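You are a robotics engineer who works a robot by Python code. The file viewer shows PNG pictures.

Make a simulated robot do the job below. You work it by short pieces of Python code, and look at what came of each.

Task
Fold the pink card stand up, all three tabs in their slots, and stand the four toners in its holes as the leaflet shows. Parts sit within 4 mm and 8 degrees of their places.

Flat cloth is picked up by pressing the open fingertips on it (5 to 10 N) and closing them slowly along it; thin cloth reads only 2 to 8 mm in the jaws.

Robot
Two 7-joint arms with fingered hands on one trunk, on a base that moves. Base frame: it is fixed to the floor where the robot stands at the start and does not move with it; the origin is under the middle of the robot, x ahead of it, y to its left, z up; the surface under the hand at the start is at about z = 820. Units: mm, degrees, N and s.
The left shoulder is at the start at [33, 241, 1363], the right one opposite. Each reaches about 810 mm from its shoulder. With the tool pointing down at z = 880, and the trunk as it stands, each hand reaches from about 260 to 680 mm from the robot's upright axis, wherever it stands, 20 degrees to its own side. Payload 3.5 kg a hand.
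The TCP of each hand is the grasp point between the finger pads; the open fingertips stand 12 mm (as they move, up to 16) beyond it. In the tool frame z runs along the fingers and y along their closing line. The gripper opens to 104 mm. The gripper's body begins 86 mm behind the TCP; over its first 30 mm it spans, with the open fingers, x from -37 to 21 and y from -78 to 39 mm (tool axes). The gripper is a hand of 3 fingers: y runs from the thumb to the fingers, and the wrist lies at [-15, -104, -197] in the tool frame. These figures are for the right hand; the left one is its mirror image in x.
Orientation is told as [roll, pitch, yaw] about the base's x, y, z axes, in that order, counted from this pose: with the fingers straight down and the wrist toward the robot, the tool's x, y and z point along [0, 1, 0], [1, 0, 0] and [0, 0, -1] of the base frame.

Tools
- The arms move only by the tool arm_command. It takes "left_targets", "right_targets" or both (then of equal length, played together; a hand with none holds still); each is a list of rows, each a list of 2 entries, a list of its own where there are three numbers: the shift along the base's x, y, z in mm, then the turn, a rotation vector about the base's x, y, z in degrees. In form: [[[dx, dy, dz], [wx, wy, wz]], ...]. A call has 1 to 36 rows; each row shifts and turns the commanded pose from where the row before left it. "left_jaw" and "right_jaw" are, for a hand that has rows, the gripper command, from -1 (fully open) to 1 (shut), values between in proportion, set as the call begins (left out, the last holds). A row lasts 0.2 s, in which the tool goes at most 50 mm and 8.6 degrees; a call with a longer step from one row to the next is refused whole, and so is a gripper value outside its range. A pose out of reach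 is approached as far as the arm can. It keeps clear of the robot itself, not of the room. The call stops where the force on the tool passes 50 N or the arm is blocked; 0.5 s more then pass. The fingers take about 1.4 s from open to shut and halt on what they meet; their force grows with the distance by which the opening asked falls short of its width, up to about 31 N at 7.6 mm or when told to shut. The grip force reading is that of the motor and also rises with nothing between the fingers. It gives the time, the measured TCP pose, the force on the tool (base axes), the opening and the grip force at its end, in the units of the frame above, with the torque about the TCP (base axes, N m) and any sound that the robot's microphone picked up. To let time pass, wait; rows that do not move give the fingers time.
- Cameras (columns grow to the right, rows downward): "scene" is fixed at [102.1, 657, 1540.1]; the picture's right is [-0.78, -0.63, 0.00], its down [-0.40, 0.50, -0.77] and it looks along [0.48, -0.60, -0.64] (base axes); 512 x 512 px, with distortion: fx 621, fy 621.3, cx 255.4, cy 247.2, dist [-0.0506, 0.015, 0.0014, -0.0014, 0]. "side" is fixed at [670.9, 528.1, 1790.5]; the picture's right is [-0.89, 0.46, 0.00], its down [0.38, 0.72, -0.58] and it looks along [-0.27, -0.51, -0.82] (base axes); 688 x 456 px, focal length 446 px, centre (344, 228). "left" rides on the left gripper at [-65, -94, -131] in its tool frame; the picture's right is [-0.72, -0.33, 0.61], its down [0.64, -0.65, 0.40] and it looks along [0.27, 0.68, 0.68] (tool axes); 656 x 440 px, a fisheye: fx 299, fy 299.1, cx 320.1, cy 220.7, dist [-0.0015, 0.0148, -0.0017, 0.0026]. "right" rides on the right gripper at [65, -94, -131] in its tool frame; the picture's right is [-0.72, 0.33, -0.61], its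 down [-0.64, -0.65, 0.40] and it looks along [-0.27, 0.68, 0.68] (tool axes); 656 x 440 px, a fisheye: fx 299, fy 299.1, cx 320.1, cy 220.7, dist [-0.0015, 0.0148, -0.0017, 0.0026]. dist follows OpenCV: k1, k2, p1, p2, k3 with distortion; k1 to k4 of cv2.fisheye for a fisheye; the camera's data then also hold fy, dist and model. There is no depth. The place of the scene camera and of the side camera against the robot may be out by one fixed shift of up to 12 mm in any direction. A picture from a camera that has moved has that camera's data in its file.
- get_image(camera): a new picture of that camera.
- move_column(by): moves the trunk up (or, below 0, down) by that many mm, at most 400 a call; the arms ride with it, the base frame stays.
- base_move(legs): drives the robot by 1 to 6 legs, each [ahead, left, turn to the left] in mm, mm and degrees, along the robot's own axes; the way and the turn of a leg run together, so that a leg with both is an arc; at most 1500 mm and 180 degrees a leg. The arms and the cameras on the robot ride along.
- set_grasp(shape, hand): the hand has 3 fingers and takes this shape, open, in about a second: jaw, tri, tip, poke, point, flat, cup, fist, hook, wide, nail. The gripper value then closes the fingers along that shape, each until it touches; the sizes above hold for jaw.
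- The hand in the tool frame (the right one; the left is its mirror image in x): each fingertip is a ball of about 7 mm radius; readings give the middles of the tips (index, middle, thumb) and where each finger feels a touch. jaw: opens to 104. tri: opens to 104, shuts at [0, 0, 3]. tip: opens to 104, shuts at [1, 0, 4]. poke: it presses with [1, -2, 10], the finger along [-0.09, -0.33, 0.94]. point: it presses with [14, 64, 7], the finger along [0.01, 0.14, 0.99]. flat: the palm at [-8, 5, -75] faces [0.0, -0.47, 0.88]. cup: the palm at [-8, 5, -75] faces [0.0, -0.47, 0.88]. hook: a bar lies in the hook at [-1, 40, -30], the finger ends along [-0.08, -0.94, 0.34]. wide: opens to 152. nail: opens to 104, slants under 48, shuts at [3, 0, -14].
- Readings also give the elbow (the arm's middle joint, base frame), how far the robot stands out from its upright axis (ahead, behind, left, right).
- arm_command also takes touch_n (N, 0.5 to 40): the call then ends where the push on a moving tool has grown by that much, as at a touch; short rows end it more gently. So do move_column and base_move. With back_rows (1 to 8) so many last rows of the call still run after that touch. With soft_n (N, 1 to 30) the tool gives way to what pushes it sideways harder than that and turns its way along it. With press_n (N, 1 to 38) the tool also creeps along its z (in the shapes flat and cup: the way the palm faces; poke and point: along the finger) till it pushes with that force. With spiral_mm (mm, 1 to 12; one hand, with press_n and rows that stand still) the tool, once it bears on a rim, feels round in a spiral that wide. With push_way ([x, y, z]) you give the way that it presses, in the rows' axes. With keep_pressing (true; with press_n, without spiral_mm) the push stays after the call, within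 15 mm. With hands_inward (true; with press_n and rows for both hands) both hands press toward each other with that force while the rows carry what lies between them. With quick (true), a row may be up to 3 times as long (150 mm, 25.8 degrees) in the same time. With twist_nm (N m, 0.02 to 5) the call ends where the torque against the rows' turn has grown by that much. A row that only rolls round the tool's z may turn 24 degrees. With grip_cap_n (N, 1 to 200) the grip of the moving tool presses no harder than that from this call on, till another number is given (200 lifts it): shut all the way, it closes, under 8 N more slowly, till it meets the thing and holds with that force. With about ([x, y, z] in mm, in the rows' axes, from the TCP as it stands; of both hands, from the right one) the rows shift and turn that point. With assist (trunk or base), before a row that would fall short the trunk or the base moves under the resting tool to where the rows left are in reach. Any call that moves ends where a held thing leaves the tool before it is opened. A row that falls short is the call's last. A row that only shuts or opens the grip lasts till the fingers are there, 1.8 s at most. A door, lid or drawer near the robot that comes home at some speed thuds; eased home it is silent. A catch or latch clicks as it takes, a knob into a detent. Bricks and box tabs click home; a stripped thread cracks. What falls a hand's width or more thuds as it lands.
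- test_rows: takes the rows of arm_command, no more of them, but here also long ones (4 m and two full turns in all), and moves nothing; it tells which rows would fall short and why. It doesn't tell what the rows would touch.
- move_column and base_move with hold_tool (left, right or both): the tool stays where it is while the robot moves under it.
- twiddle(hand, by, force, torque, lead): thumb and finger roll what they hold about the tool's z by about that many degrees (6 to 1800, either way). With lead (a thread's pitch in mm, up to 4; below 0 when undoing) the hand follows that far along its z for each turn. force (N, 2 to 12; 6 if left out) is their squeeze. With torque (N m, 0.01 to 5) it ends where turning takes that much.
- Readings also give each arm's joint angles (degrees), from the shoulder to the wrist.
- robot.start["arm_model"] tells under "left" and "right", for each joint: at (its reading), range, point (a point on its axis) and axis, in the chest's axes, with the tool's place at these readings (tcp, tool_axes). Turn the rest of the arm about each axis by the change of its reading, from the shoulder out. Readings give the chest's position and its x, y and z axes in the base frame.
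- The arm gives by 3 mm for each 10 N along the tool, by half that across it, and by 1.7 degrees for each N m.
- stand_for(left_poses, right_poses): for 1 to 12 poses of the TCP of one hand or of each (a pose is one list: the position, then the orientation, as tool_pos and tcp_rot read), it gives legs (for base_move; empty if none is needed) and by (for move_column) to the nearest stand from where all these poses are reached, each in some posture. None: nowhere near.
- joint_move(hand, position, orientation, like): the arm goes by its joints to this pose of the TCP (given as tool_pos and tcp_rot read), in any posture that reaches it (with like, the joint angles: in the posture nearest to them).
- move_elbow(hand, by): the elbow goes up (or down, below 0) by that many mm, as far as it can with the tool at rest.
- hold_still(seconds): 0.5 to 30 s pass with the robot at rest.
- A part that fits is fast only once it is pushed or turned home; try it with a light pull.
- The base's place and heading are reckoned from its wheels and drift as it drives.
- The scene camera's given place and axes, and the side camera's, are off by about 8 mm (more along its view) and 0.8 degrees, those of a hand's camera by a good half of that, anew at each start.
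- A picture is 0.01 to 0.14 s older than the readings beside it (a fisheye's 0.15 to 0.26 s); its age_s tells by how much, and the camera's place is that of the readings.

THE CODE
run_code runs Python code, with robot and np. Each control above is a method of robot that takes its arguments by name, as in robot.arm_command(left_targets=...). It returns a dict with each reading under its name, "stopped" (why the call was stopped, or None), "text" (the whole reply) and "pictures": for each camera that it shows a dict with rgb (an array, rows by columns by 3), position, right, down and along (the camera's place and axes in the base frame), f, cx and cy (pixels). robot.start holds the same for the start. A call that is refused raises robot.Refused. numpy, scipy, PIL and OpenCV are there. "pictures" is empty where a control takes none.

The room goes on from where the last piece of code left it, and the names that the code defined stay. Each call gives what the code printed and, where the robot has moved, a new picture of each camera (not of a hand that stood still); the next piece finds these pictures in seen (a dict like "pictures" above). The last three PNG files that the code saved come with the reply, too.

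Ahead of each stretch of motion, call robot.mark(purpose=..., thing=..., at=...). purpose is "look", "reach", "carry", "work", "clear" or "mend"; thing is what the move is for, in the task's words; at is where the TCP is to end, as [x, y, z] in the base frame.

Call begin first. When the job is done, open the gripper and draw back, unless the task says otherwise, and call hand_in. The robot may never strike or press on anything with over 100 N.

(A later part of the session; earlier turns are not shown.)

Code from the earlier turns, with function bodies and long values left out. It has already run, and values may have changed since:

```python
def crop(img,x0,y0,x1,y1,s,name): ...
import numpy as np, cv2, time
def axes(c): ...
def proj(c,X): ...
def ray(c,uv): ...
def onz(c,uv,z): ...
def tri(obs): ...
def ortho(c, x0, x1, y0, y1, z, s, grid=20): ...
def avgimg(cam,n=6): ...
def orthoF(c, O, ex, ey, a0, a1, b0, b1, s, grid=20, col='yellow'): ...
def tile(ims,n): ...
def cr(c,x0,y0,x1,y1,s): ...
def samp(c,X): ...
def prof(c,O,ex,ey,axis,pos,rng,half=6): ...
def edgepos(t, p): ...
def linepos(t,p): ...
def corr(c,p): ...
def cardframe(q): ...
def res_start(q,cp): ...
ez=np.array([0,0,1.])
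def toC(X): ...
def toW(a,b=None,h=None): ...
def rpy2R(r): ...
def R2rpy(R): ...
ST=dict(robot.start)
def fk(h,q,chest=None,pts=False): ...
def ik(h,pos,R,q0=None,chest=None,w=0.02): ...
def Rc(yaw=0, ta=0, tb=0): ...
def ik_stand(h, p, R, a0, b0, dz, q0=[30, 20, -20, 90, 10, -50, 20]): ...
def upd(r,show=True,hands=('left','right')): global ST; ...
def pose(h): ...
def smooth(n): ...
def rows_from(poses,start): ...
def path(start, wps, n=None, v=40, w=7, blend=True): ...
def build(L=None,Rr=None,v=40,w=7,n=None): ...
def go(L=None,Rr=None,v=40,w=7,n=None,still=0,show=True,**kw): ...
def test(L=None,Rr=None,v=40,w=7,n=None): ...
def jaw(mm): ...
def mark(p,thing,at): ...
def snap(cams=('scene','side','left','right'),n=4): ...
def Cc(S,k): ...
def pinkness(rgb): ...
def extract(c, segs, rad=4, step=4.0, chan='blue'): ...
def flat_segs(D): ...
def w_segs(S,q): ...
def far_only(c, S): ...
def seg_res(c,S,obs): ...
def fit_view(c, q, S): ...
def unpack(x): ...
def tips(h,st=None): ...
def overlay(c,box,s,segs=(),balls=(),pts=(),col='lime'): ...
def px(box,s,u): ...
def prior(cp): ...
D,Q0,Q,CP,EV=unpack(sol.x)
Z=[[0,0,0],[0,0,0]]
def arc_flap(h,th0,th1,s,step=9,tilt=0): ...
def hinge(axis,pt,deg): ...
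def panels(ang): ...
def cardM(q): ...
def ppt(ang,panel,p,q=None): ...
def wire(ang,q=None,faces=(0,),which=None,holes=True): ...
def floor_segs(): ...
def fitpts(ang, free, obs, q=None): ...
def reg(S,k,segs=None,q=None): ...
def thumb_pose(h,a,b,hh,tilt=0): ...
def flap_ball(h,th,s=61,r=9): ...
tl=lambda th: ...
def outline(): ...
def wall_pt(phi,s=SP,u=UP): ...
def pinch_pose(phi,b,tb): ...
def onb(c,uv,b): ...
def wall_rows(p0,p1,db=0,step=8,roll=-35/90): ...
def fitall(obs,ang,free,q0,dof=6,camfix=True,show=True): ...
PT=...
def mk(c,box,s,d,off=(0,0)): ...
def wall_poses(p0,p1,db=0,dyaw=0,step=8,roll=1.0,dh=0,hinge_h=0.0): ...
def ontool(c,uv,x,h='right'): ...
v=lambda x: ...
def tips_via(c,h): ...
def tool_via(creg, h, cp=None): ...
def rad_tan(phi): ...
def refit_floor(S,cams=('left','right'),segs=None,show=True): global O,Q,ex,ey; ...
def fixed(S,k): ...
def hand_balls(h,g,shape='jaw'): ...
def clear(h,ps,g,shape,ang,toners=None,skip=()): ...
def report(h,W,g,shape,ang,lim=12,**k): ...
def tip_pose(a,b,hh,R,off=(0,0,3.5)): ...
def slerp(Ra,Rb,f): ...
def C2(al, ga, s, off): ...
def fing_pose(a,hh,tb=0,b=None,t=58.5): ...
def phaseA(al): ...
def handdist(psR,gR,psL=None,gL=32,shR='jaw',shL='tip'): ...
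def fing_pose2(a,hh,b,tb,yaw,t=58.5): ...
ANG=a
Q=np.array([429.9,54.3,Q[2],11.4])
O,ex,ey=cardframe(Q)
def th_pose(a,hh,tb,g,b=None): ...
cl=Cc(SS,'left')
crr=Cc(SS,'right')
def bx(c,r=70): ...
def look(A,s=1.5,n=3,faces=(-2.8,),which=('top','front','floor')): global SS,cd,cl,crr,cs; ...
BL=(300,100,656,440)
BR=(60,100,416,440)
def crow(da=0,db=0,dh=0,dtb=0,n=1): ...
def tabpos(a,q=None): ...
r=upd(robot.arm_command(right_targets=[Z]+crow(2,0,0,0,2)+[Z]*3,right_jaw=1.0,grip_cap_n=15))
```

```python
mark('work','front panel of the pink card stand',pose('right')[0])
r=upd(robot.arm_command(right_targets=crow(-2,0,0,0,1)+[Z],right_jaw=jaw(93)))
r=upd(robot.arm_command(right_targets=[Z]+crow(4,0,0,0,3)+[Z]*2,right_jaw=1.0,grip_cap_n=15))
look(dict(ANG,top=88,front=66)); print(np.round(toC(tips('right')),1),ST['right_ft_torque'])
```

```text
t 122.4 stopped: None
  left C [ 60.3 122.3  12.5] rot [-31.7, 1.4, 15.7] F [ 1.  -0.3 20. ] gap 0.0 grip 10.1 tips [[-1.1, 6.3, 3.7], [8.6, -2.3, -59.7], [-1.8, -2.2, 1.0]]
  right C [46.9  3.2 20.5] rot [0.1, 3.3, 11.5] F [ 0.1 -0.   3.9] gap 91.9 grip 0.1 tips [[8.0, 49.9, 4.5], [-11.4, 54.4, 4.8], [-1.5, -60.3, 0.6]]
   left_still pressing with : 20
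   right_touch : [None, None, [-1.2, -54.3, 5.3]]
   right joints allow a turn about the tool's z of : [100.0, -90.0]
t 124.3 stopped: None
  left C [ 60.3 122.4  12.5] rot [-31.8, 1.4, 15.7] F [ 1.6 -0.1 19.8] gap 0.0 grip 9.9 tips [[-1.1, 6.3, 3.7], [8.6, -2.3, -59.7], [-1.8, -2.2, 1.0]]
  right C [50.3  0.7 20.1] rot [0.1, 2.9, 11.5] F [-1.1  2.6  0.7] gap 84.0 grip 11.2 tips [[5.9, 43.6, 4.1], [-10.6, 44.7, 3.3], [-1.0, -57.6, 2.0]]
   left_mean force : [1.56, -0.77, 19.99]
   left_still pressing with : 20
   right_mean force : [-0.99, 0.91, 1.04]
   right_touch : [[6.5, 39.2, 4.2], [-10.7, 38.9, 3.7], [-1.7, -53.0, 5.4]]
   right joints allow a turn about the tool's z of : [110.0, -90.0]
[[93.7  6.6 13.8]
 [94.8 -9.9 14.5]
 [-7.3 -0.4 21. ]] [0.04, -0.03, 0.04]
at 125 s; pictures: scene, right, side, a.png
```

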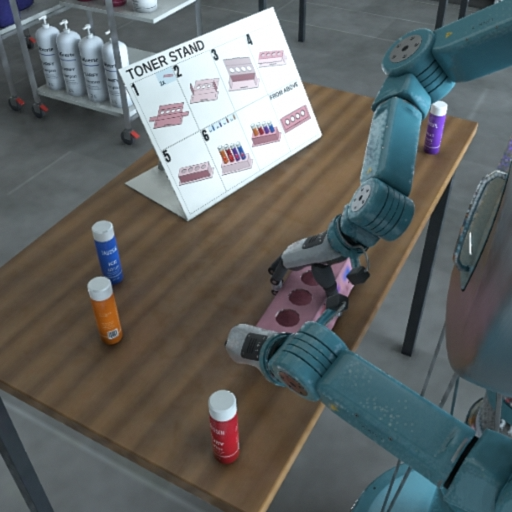

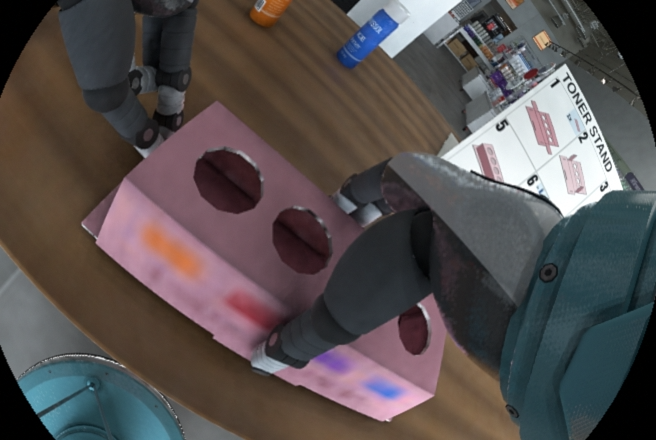

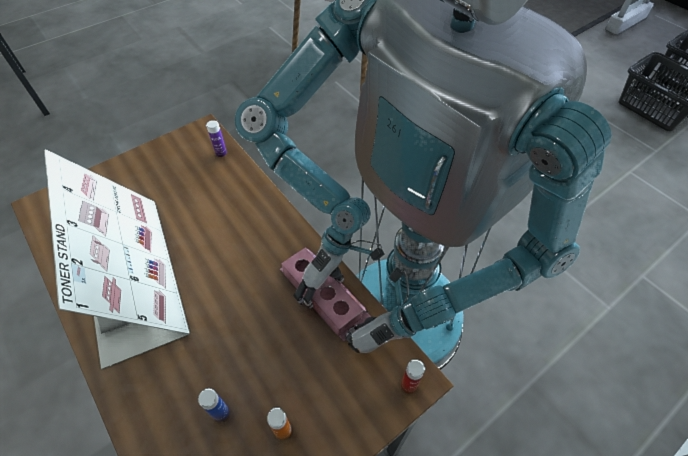

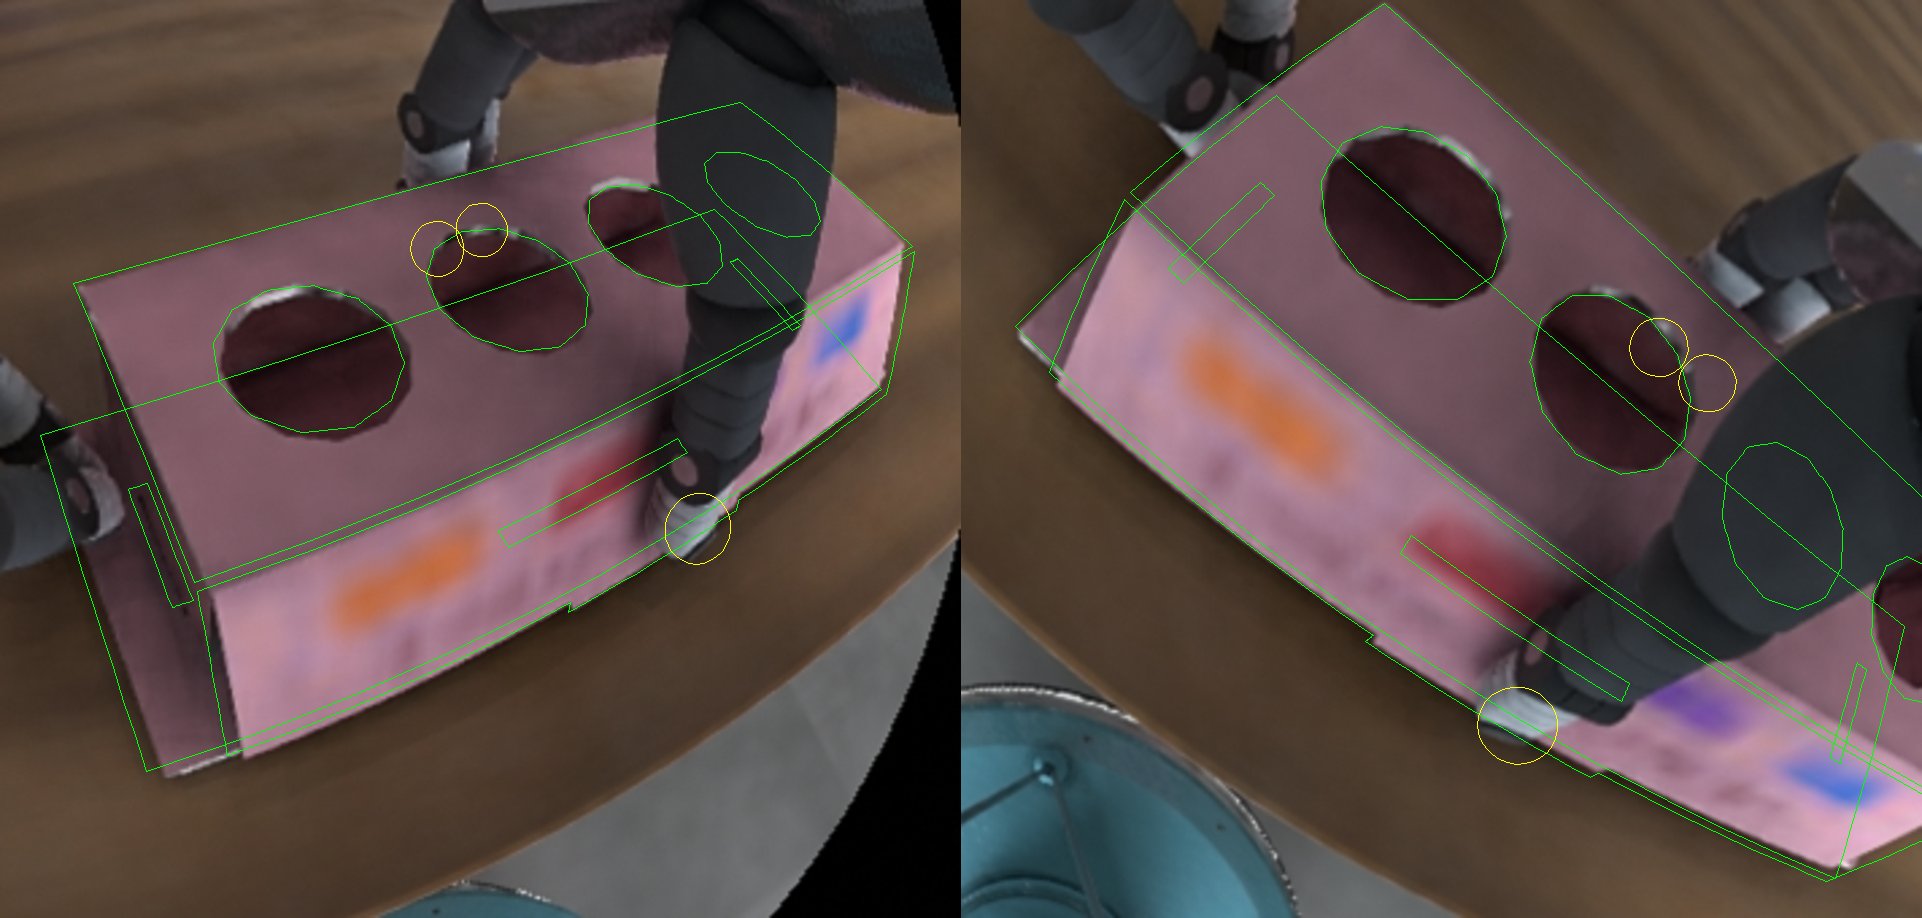

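```python
r=robot.get_image(camera='right'); print(r['text'][:1500])
look(dict(ANG,top=88,front=66),which=('xx',))
tile([cr(cl,330,280,480,400,6),cr(crr,70,190,220,310,6),cr(cl,480,220,656,350,5.1),cr(crr,180,310,440,440,3.5)],2).save('b.png')
```

```text
taken
at 125 s; pictures: a.png, b.png
```

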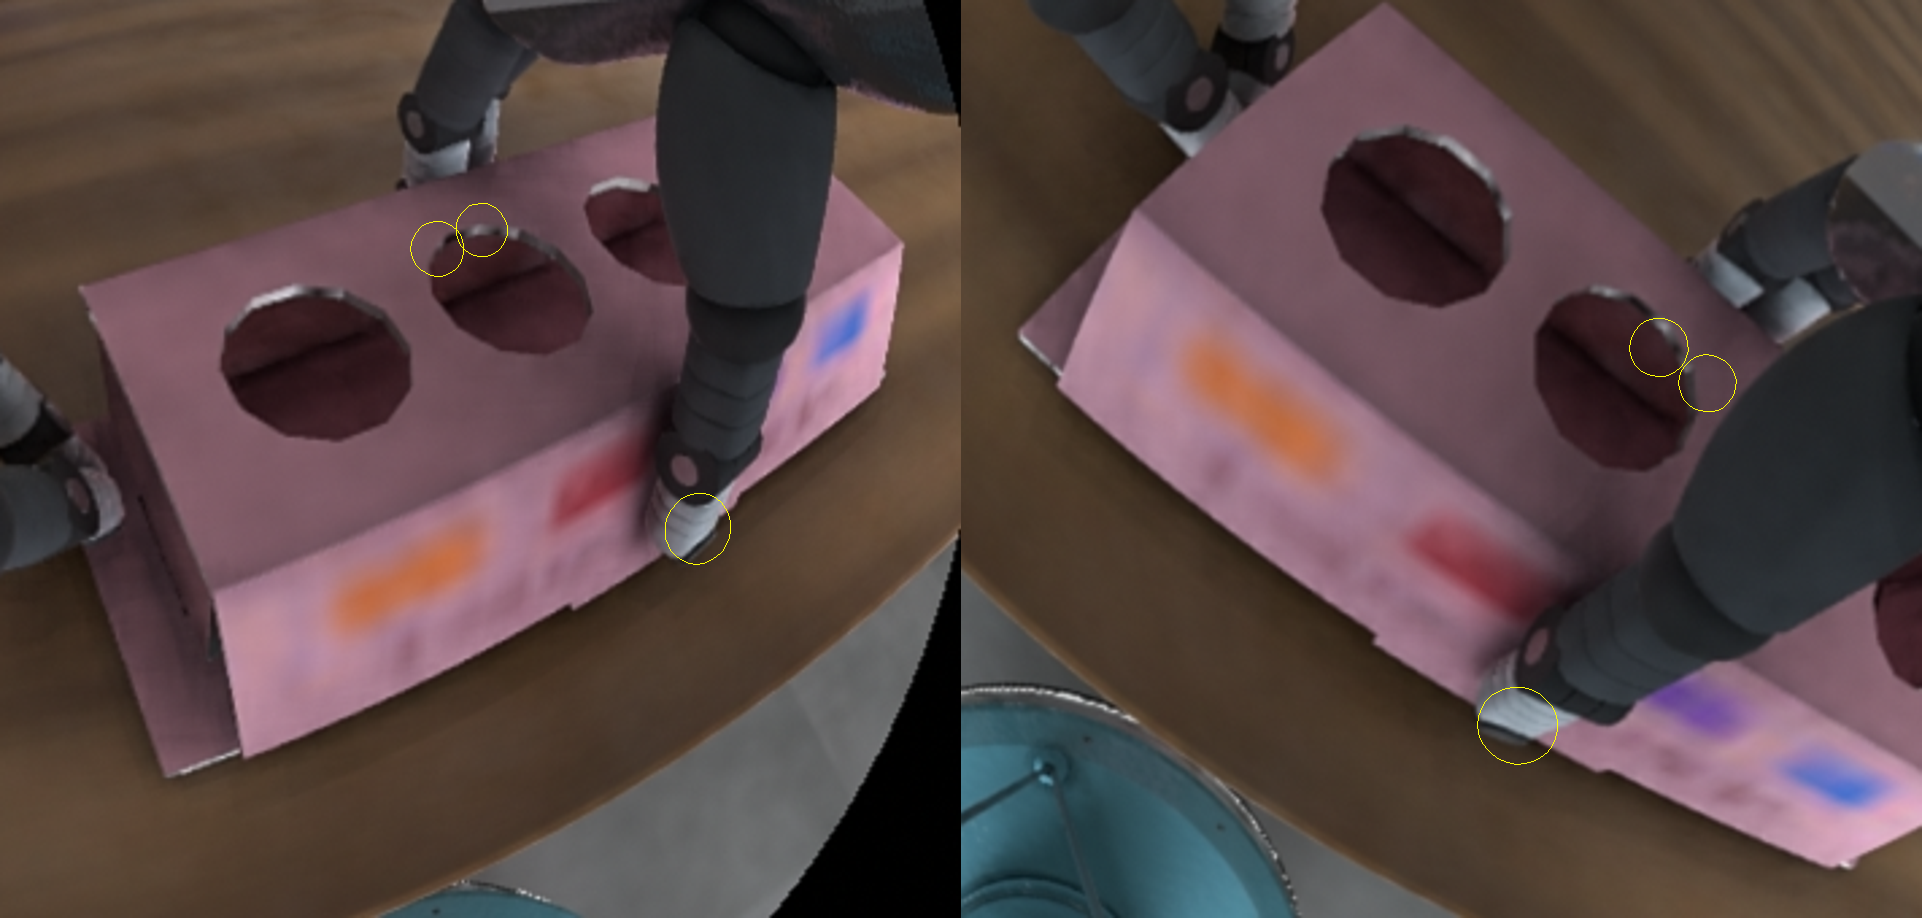

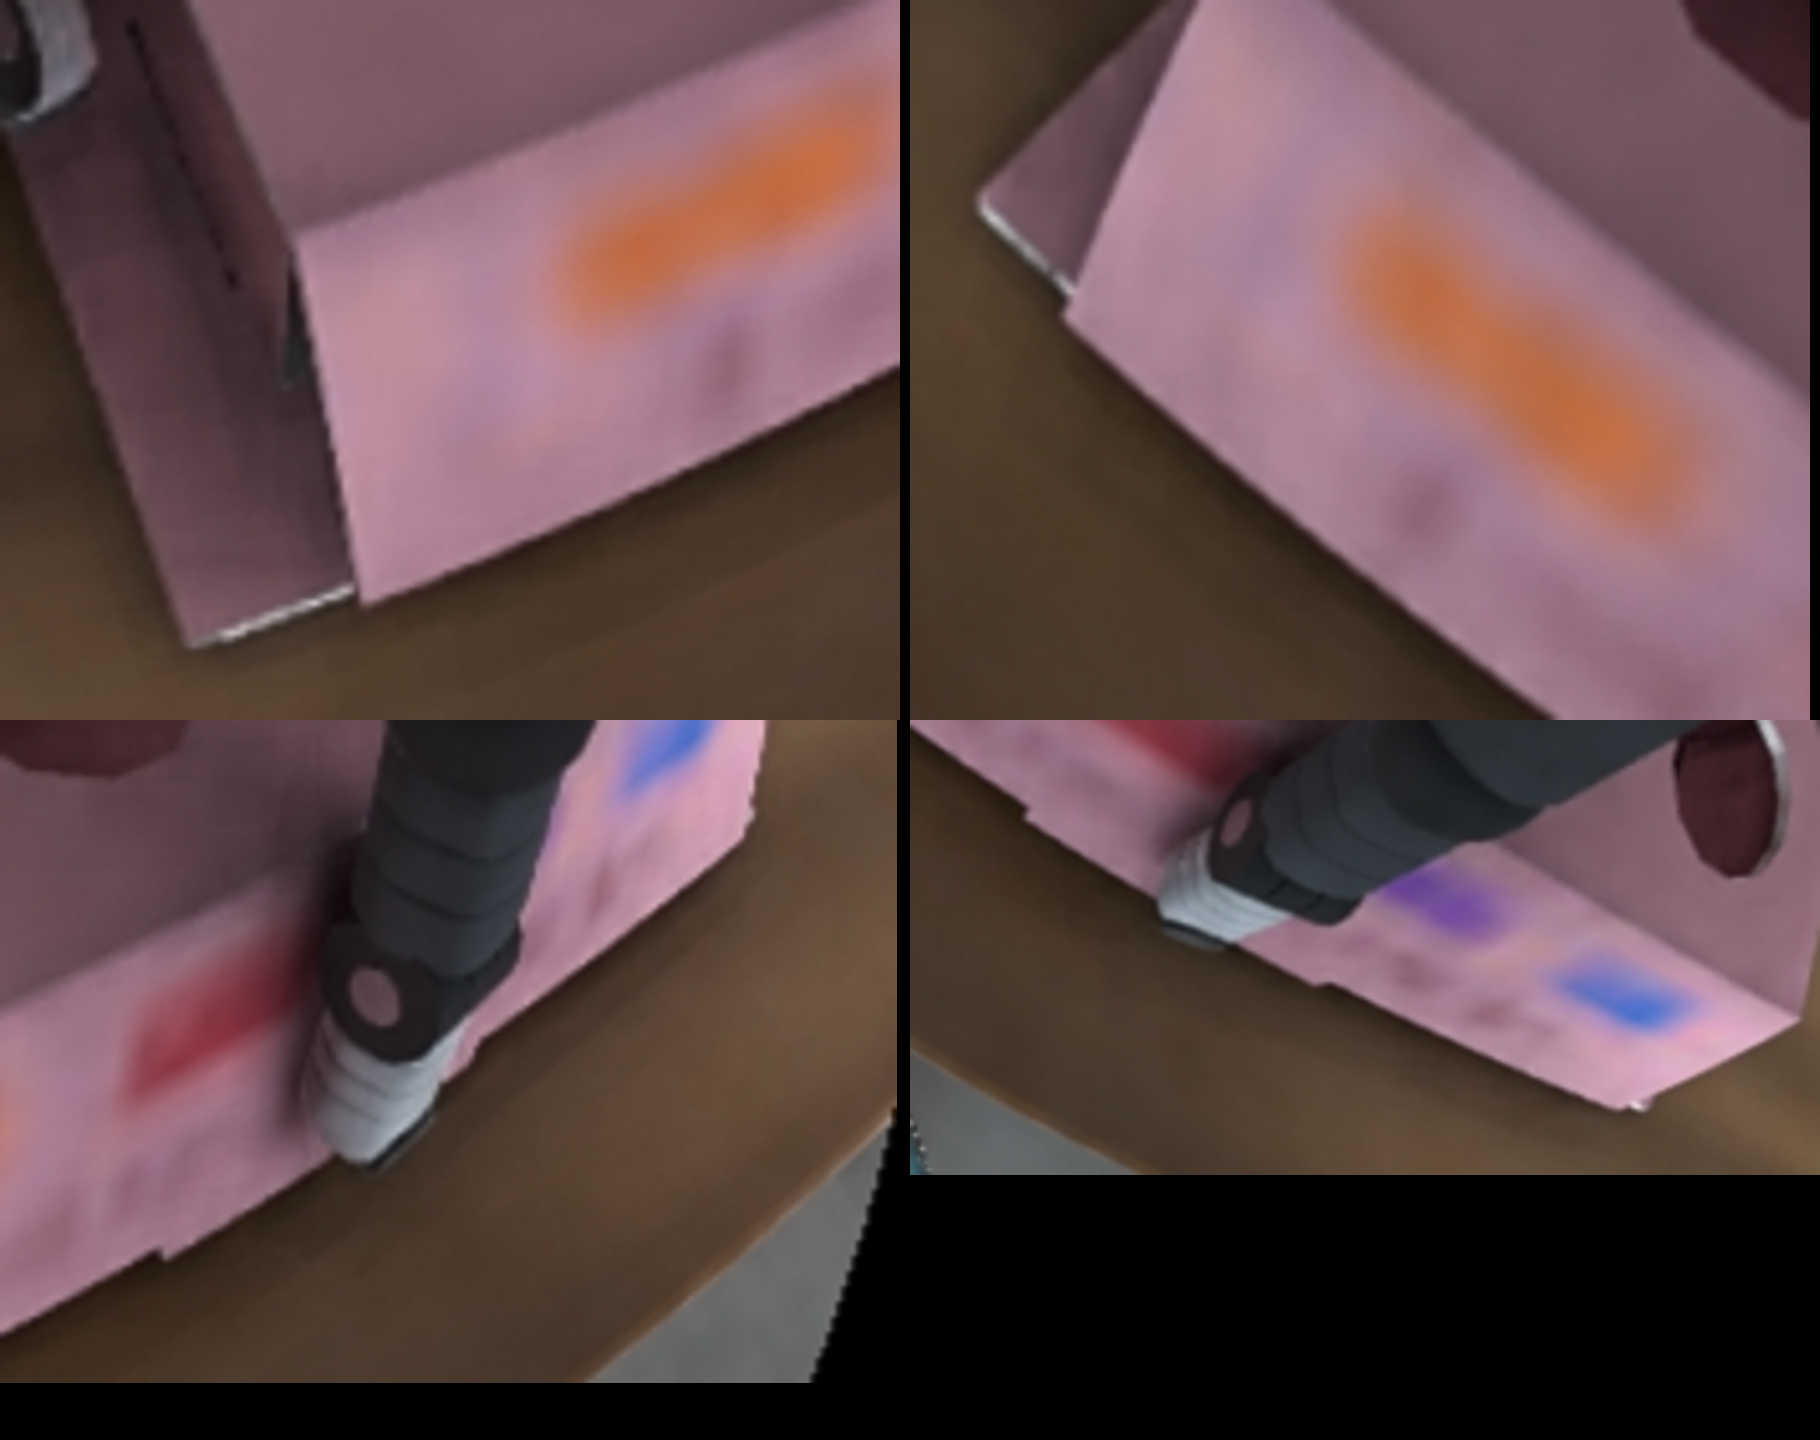

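```python
P1=dict(farlo=((245,757),(1057,385)),farro=((882,388),(1835,866)),c2lo=((80,288),(1386,2)),fl=((167,775),(1019,335)),tabl=((574,610),(1373,641)),c3l=((215,596),(1139,210)),h=((0,0),(0,0)))
T={}
for nm,(uvl,uvr) in P1.items():
    if nm=='h': continue
    X,e=tri([(cl,px(BL,2.7,uvl)),(crr,px(BR,2.7,np.array(uvr)-(961,0)))]); T[nm]=X; print(nm,np.round(toC(X),1),e)
X,e=tri([(cl,px(BL,2.7,(903,244))),(crr,px((180,310),3.5,(1800-910,1020-720)))]); print('c3r',np.round(toC(X),1),e)
X,e=tri([(cl,px(BL,2.7,(885,376))),(crr,px(BR,2.7,(1851-961,867)))]); print('fr',np.round(toC(X),1),e)
obs=mk(cl,BL,2.7,{k:P1[k][0] for k in['farlo','farro','c2lo','fl']})+mk(crr,BR,2.7,{k:P1[k][1] for k in['farlo','farro','c2lo','fl']},off=(961,0))
q,a=fitall(obs,dict(ANG,top=90,front=60),['top','front'],Q,dof=3); print(tabpos(a))
r=upd(robot.hold_still(seconds=0.5))
```

```text
farlo [ -6.  105.4   8.3] [array([-0.1, -0.6]), array([-0.4,  0.4])]
farro [  -1.4 -107.2    9.1] [array([-0.5, -1.5]), array([-1.1,  1.3])]
c2lo [ 83.8 107.6  47.8] [array([-0.2, -1.3]), array([-1. ,  0.9])]
fl [ -3.1 119.9   2.1] [array([-0.2, -1. ]), array([-0.7,  0.7])]
tabl [-5.9 28.2  6.1] [array([-0.2, -0.8]), array([-0.6,  0.7])]
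c3l [ 14.1 105.7  46.2] [array([-0.4, -2.4]), array([-1.8,  1.6])]
c3r [  18.4 -105.2   48.5] [array([-0.3, -1.2]), array([-0.9,  0.9])]
fr [   1.4 -118.1    5.5] [array([-0.4, -1.1]), array([-0.8,  1. ])]
origin C [ 1.3 -2.8  0. ] dyaw 1.4 tilt [0. 0.] {'back': 90.3, 'top': 88.7, 'front': 65.8, 'L': 90, 'R': 90} rms 1.1
[-4.5  0.   3.2]
t 125.2 stopped: None
  left C [ 60.2 122.3  12.5] rot [-31.6, 1.4, 15.7] F [ 1.2 -1.  20.8] gap 0.0 grip 9.9 tips [[-1.1, 6.3, 3.7], [8.6, -2.3, -59.7], [-1.8, -2.2, 1.0]]
  right C [50.9  3.2 20.4] rot [0.1, 2.7, 11.5] F [ 2.4  1.9 -0.4] gap 81.7 grip 15.1 tips [[5.5, 41.6, 3.6], [-11.2, 42.8, 3.7], [-0.6, -53.0, 2.9]]
   left_mean force : [0.74, 0.0, 20.39]
   left_still pressing with : 20
   right_mean force : [0.81, 2.16, -0.23]
   right_touch : [[5.2, 37.7, 4.1], [-10.7, 38.3, 4.3], [-0.8, -47.0, 4.7]]
at 125 s; pictures: scene, side
```

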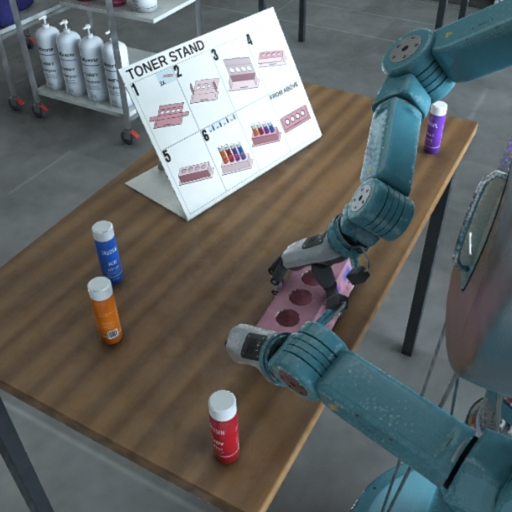

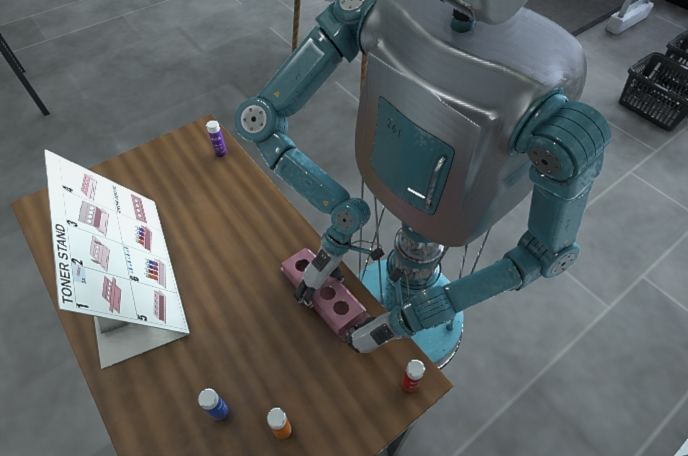

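```python
ab=v(ex*42-ez*5)
r=upd(robot.arm_command(right_targets=crow(0,0,0,2.4,2)+crow(3,0,0,0,3)+[Z]*3,about=ab,right_jaw=1.0,grip_cap_n=20))
look(dict(ANG,top=88,front=66),which=('xx',)); print(np.round(toC(tips('right')),1),ST['right_ft_torque'])
```

```text
t 127.1 stopped: None
  left C [ 60.2 122.2  12.6] rot [-31.6, 1.5, 15.8] F [ 1.3 -0.4 19.9] gap 0.0 grip 10.3 tips [[-1.1, 6.3, 3.7], [8.6, -2.3, -59.7], [-2.3, -2.9, 3.1]]
  right C [55.2  3.1 21.9] rot [0.0, 4.5, 11.4] F [-0.8 -1.8 -0.5] gap 79.5 grip 20.1 tips [[5.8, 40.2, 4.1], [-11.2, 40.7, 4.5], [-1.6, -48.2, 4.6]]
   left_mean force : [1.27, -0.31, 19.99]
   left_still pressing with : 20
   right_mean force : [-0.47, -1.22, -0.54]
   right_touch : [[6.8, 35.4, 4.4], [-11.3, 37.4, 3.7], [-0.2, -38.7, -22.3]]
   right joints allow a turn about the tool's z of : [110.0, -180.0]
[[94.9  8.9 14.7]
 [95.4 -8.1 14.2]
 [ 6.8  1.5 21.1]] [0.09, -0.43, -0.01]
at 127 s; pictures: scene, right, side, a.png
```

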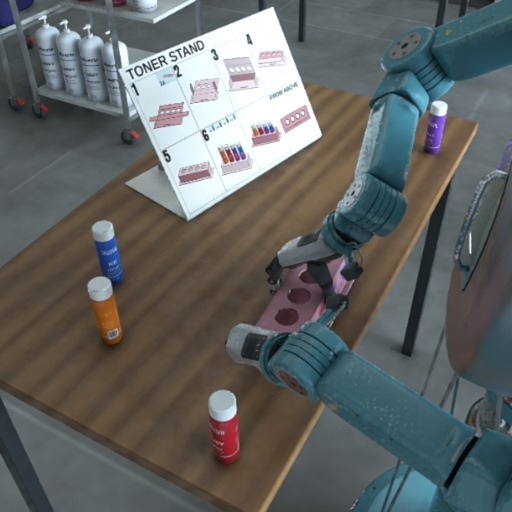

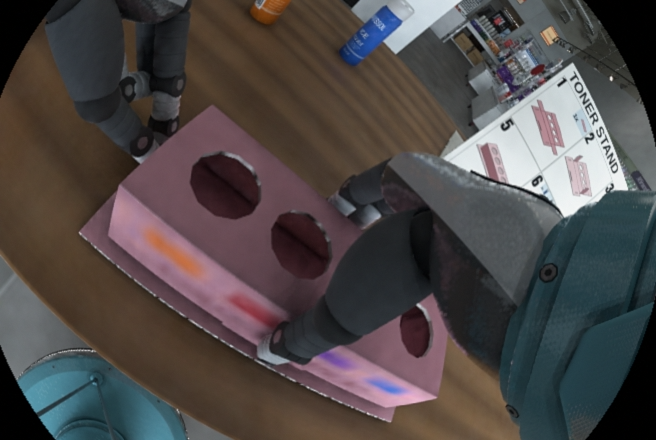

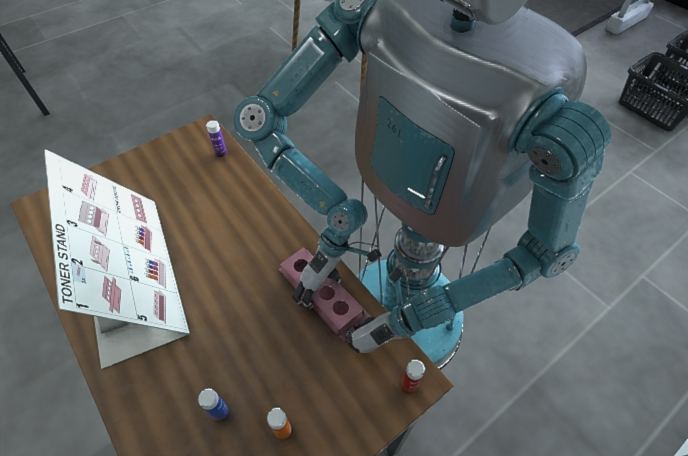

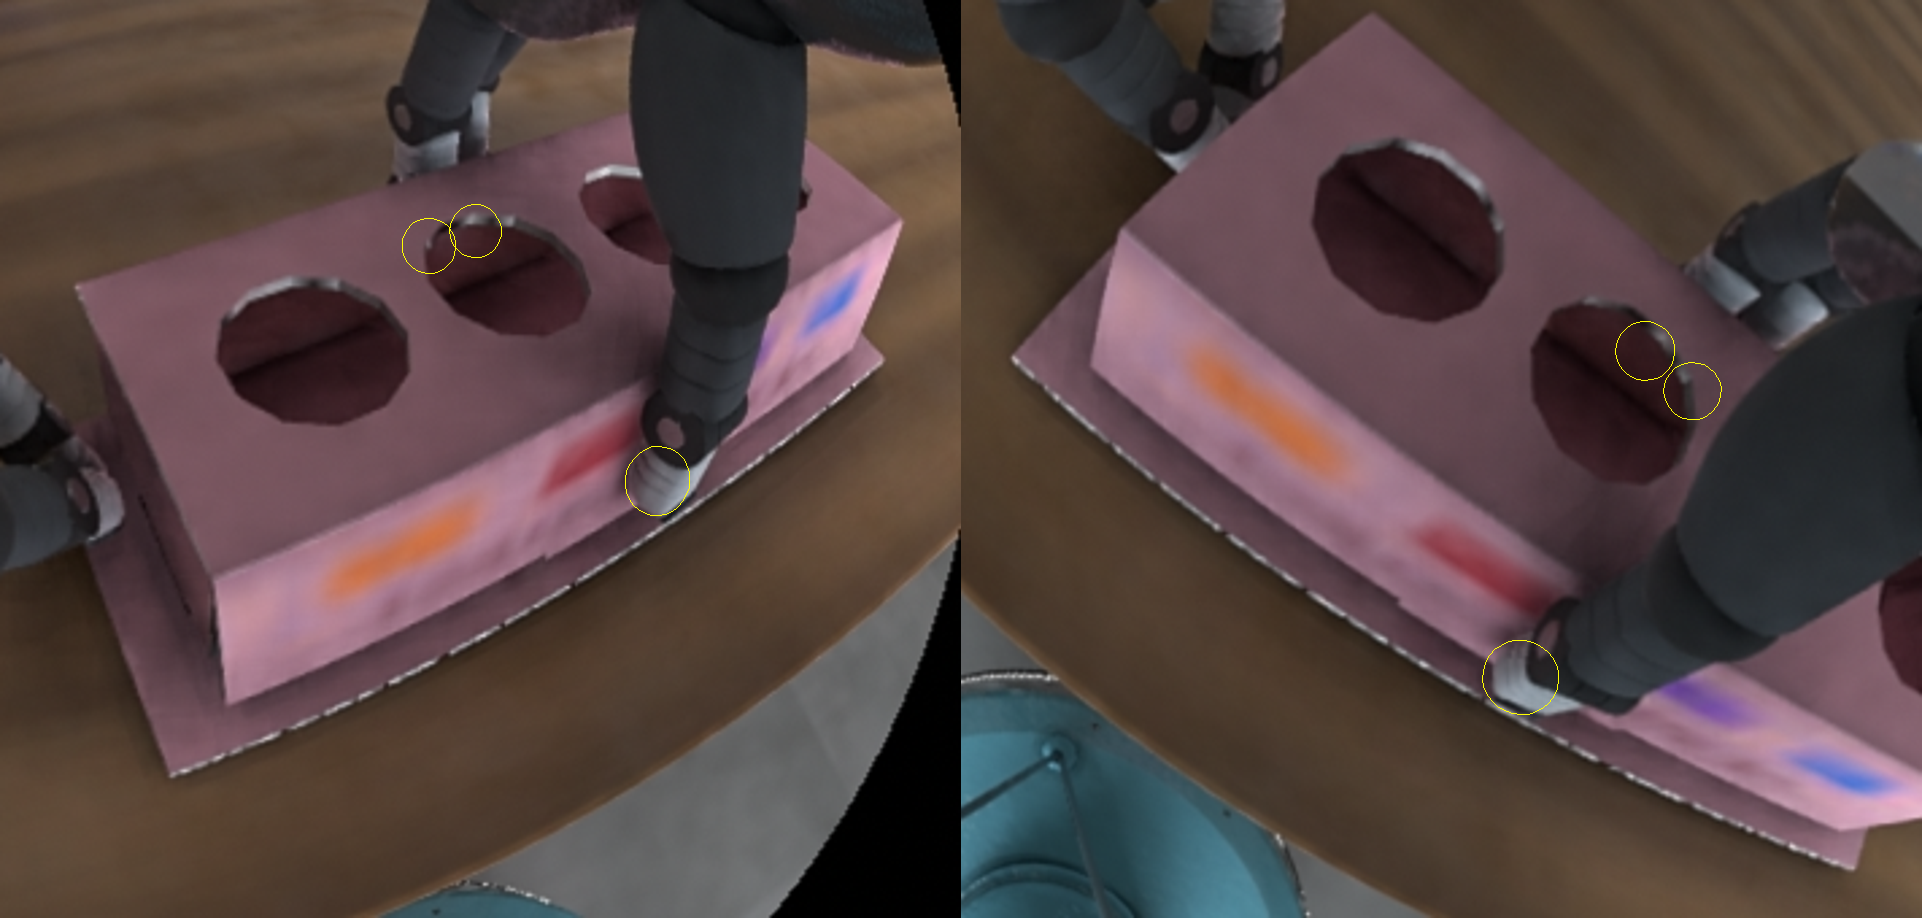

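```python
P1=dict(farlo=((226,706),(1091,364)),farro=((853,350),(1840,831)),c2lo=((76,288),(1373,12)),fl=((170,775),(1012,359)),fr=((885,361),(1856,867)),tabl=((546,560),(1399,605)),c3l=((215,580),(1123,230)))
T={}
for nm,(uvl,uvr) in P1.items():
    X,e=tri([(cl,px(BL,2.7,uvl)),(crr,px(BR,2.7,np.array(uvr)-(961,0)))]); T[nm]=X; print(nm,np.round(toC(X),1),e)
K=['farlo','farro','c2lo','fl','fr']
obs=mk(cl,BL,2.7,{k:P1[k][0] for k in K})+mk(crr,BR,2.7,{k:P1[k][1] for k in K},off=(961,0))
q,a=fitall(obs,dict(ANG,top=88,front=85),['top','front'],Q,dof=3); print(tabpos(a))
q6,a6=fitall(obs,dict(ANG,top=88,front=85),['top','front'],Q,dof=6); print(tabpos(a6))
qr,ar=fitall(obs[5:],dict(ANG,top=88,front=85),['top','front'],Q,dof=6); print(tabpos(ar))
ql,al=fitall(obs[:5],dict(ANG,top=88,front=85),['top','front'],Q,dof=6); print(tabpos(al))
tile([overlay(cl,(330,250,530,400),4.5,wire(al,ql,faces=(-2.8,),which=['front'])+wire(al,ql,which=['floor'])),overlay(crr,(70,180,270,330),4.5,wire(ar,qr,faces=(-2.8,),which=['front'])+wire(ar,qr,which=['floor'])),cr(cl,330,250,530,400,4.5),cr(crr,150,260,350,410,4.5)],2).save('b.png')
```

```text
farlo [  6.4 104.9   5.7] [array([-0.7, -2.1]), array([-1.4,  1.7])]
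farro [  15.2 -117.8    2.7] [array([-0.7, -1.2]), array([-0.7,  1.3])]
c2lo [ 86.4 108.1  46.7] [array([-0.8, -2.6]), array([-1.8,  2.1])]
fl [ -2.9 119.2   1.1] [array([-0.5, -1.3]), array([-0.9,  1.1])]
fr [   7.5 -133.9   -1. ] [array([-0.9, -1.6]), array([-0.9,  1.7])]
tabl [ 8.8 25.3  2. ] [array([-0.7, -1.5]), array([-1. ,  1.5])]
c3l [ 15.6 105.3  49.2] [array([-0.9, -2.4]), array([-1.6,  2. ])]
origin C [ 3.3 -3.9  0. ] dyaw 2.2 tilt [0. 0.] {'back': 90.3, 'top': 84.8, 'front': 85.0, 'L': 90, 'R': 90} rms 2.08
[7.8 0.  4.1]
origin C [ 2.6 -3.9  3.1] dyaw 2.1 tilt [-0.5 -0.2] {'back': 90.3, 'top': 87.7, 'front': 83.5, 'L': 90, 'R': 90} rms 1.54
[ 8.7 -0.   0.3]
origin C [ 3.4 -4.5  4. ] dyaw 2.3 tilt [-0.1 -0.6] {'back': 90.3, 'top': 87.4, 'front': 84.0, 'L': 90, 'R': 90} rms 0.47
[8.8 0.  0.7]
origin C [ 1.3 -3.7  3.2] dyaw 2.1 tilt [-0.   2.3] {'back': 90.3, 'top': 87.7, 'front': 83.3, 'L': 90, 'R': 90} rms 0.25
[ 8.5 -0.   0.4]
at 127 s; pictures: b.png
```

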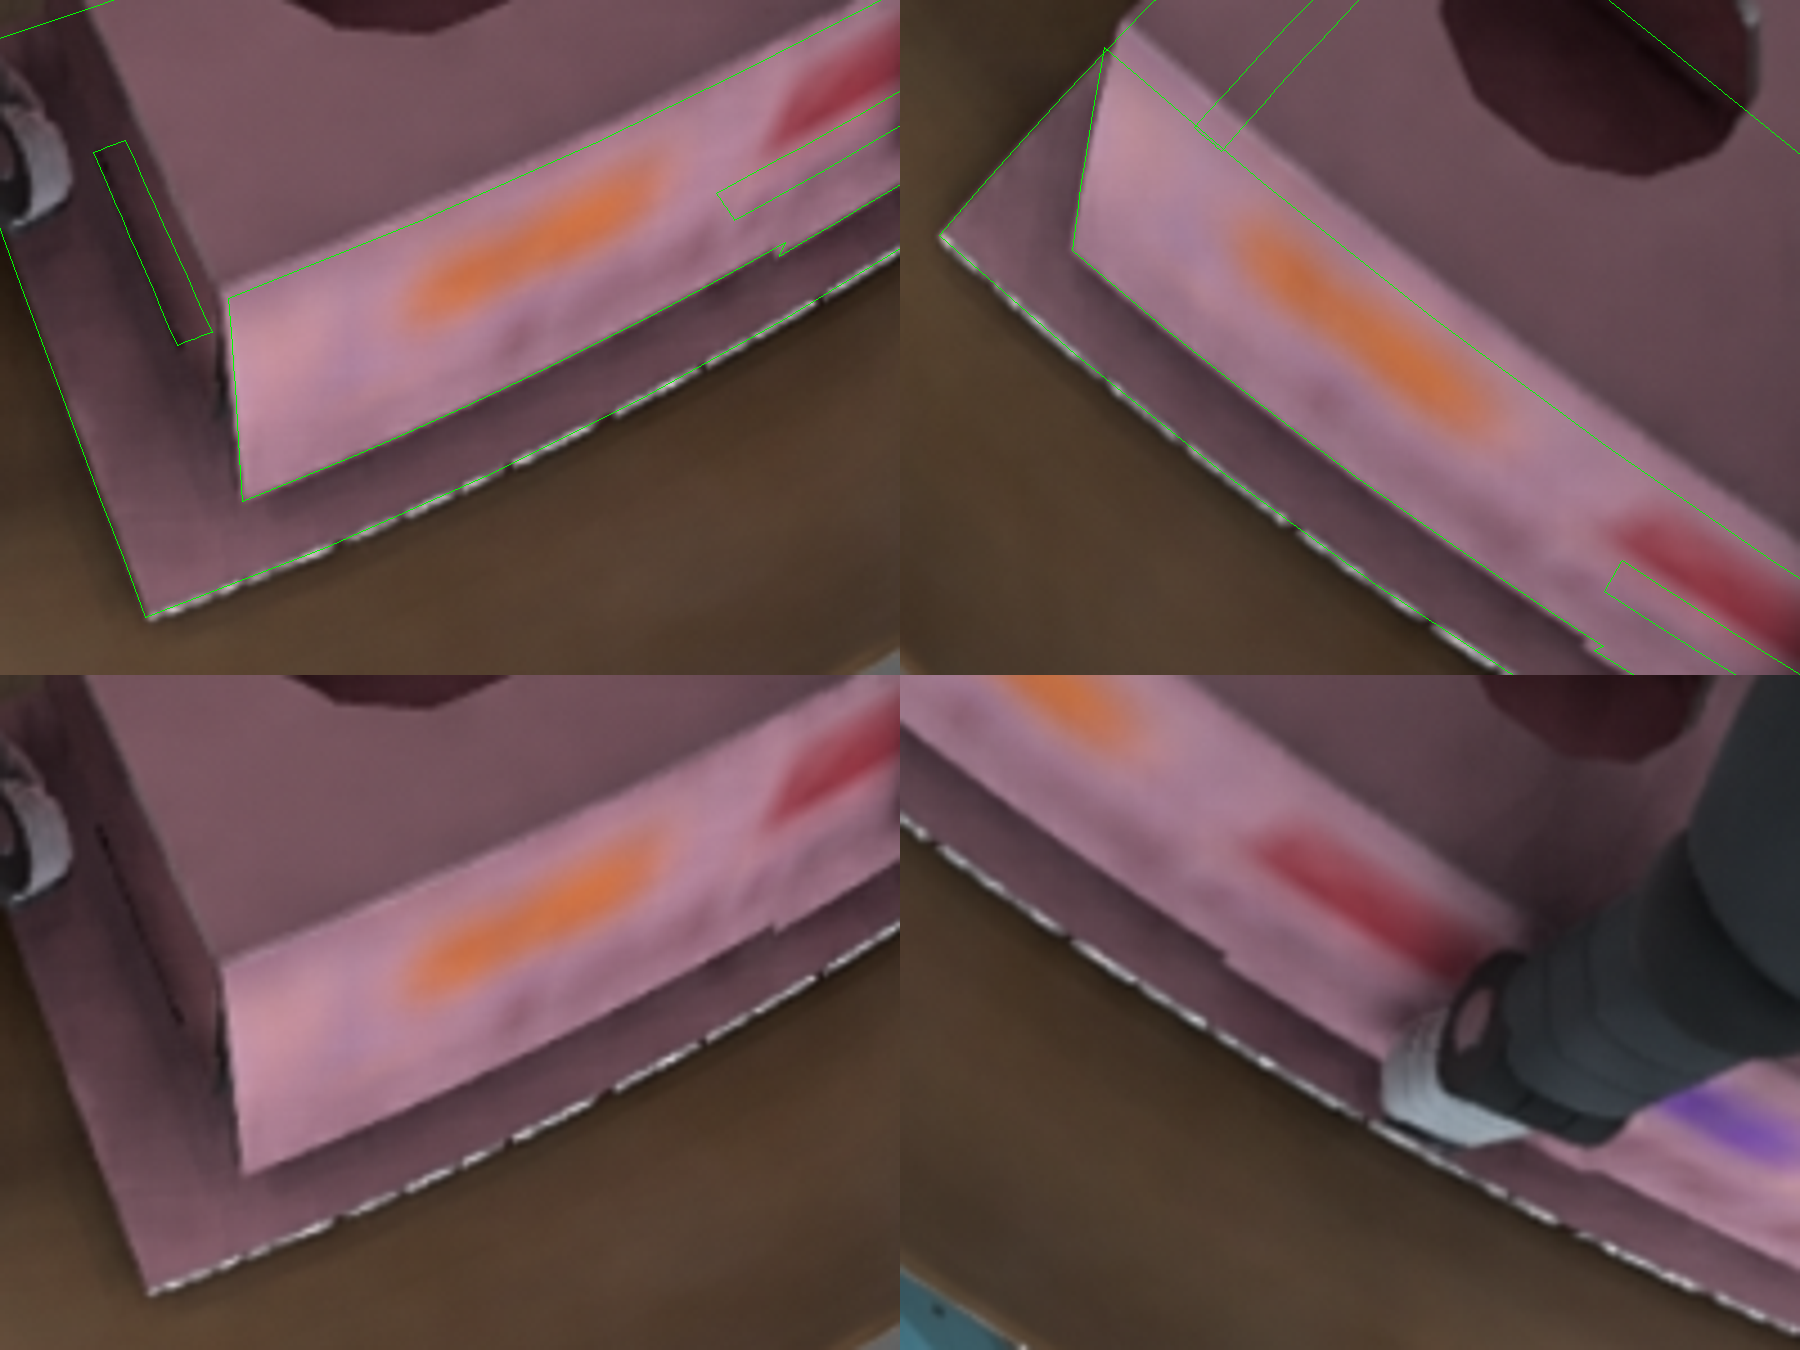

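```python
ab=v(-ex*12-ez*4)
rows=crow(0,0,0,-12,6)+[Z]*2
print(robot.test_rows(right_targets=rows)['text'])
r=upd(robot.arm_command(right_targets=rows,about=ab,right_jaw=1.0,grip_cap_n=17))
look(dict(ANG,top=88,front=66),which=('xx',)); print(np.round(toC(tips('right')),1),ST['right_ft_torque'])
```

```text
every row is in reach
right fingertips at the last pose, as now bent (base frame): [[521.0, 82.0, 845.0], [525.0, 65.0, 845.0], [437.0, 57.0, 834.0]]
t 128.9 stopped: None
  left C [ 59.9 121.9  12.5] rot [-31.7, 1.5, 15.8] F [ 0.8 -1.  20.5] gap 0.0 grip 10.5 tips [[-1.1, 6.3, 3.7], [8.6, -2.3, -59.7], [-2.3, -2.9, 3.1]]
  right C [52.9  4.1 24.1] rot [0.2, -5.4, 11.1] F [ 1.4 -0.6  2.2] gap 79.2 grip 17.2 tips [[4.6, 39.6, 4.0], [-10.7, 39.9, 4.6], [-0.7, -50.0, 4.7]]
   left_mean force : [0.47, -1.49, 21.24]
   left_still pressing with : 20
   right_mean force : [2.55, 0.79, 2.23]
   right_touch : [[4.8, 35.2, 4.1], [-10.0, 34.5, 4.0], [-0.8, -45.2, 4.7]]
   right joints allow a turn about the tool's z of : [90.0, -210.0]
[[92.7  8.5 23.9]
 [93.  -6.8 23.2]
 [ 3.5  3.7 14.7]] [-0.17, 0.89, -0.05]
at 129 s; pictures: scene, right, side, a.png
```

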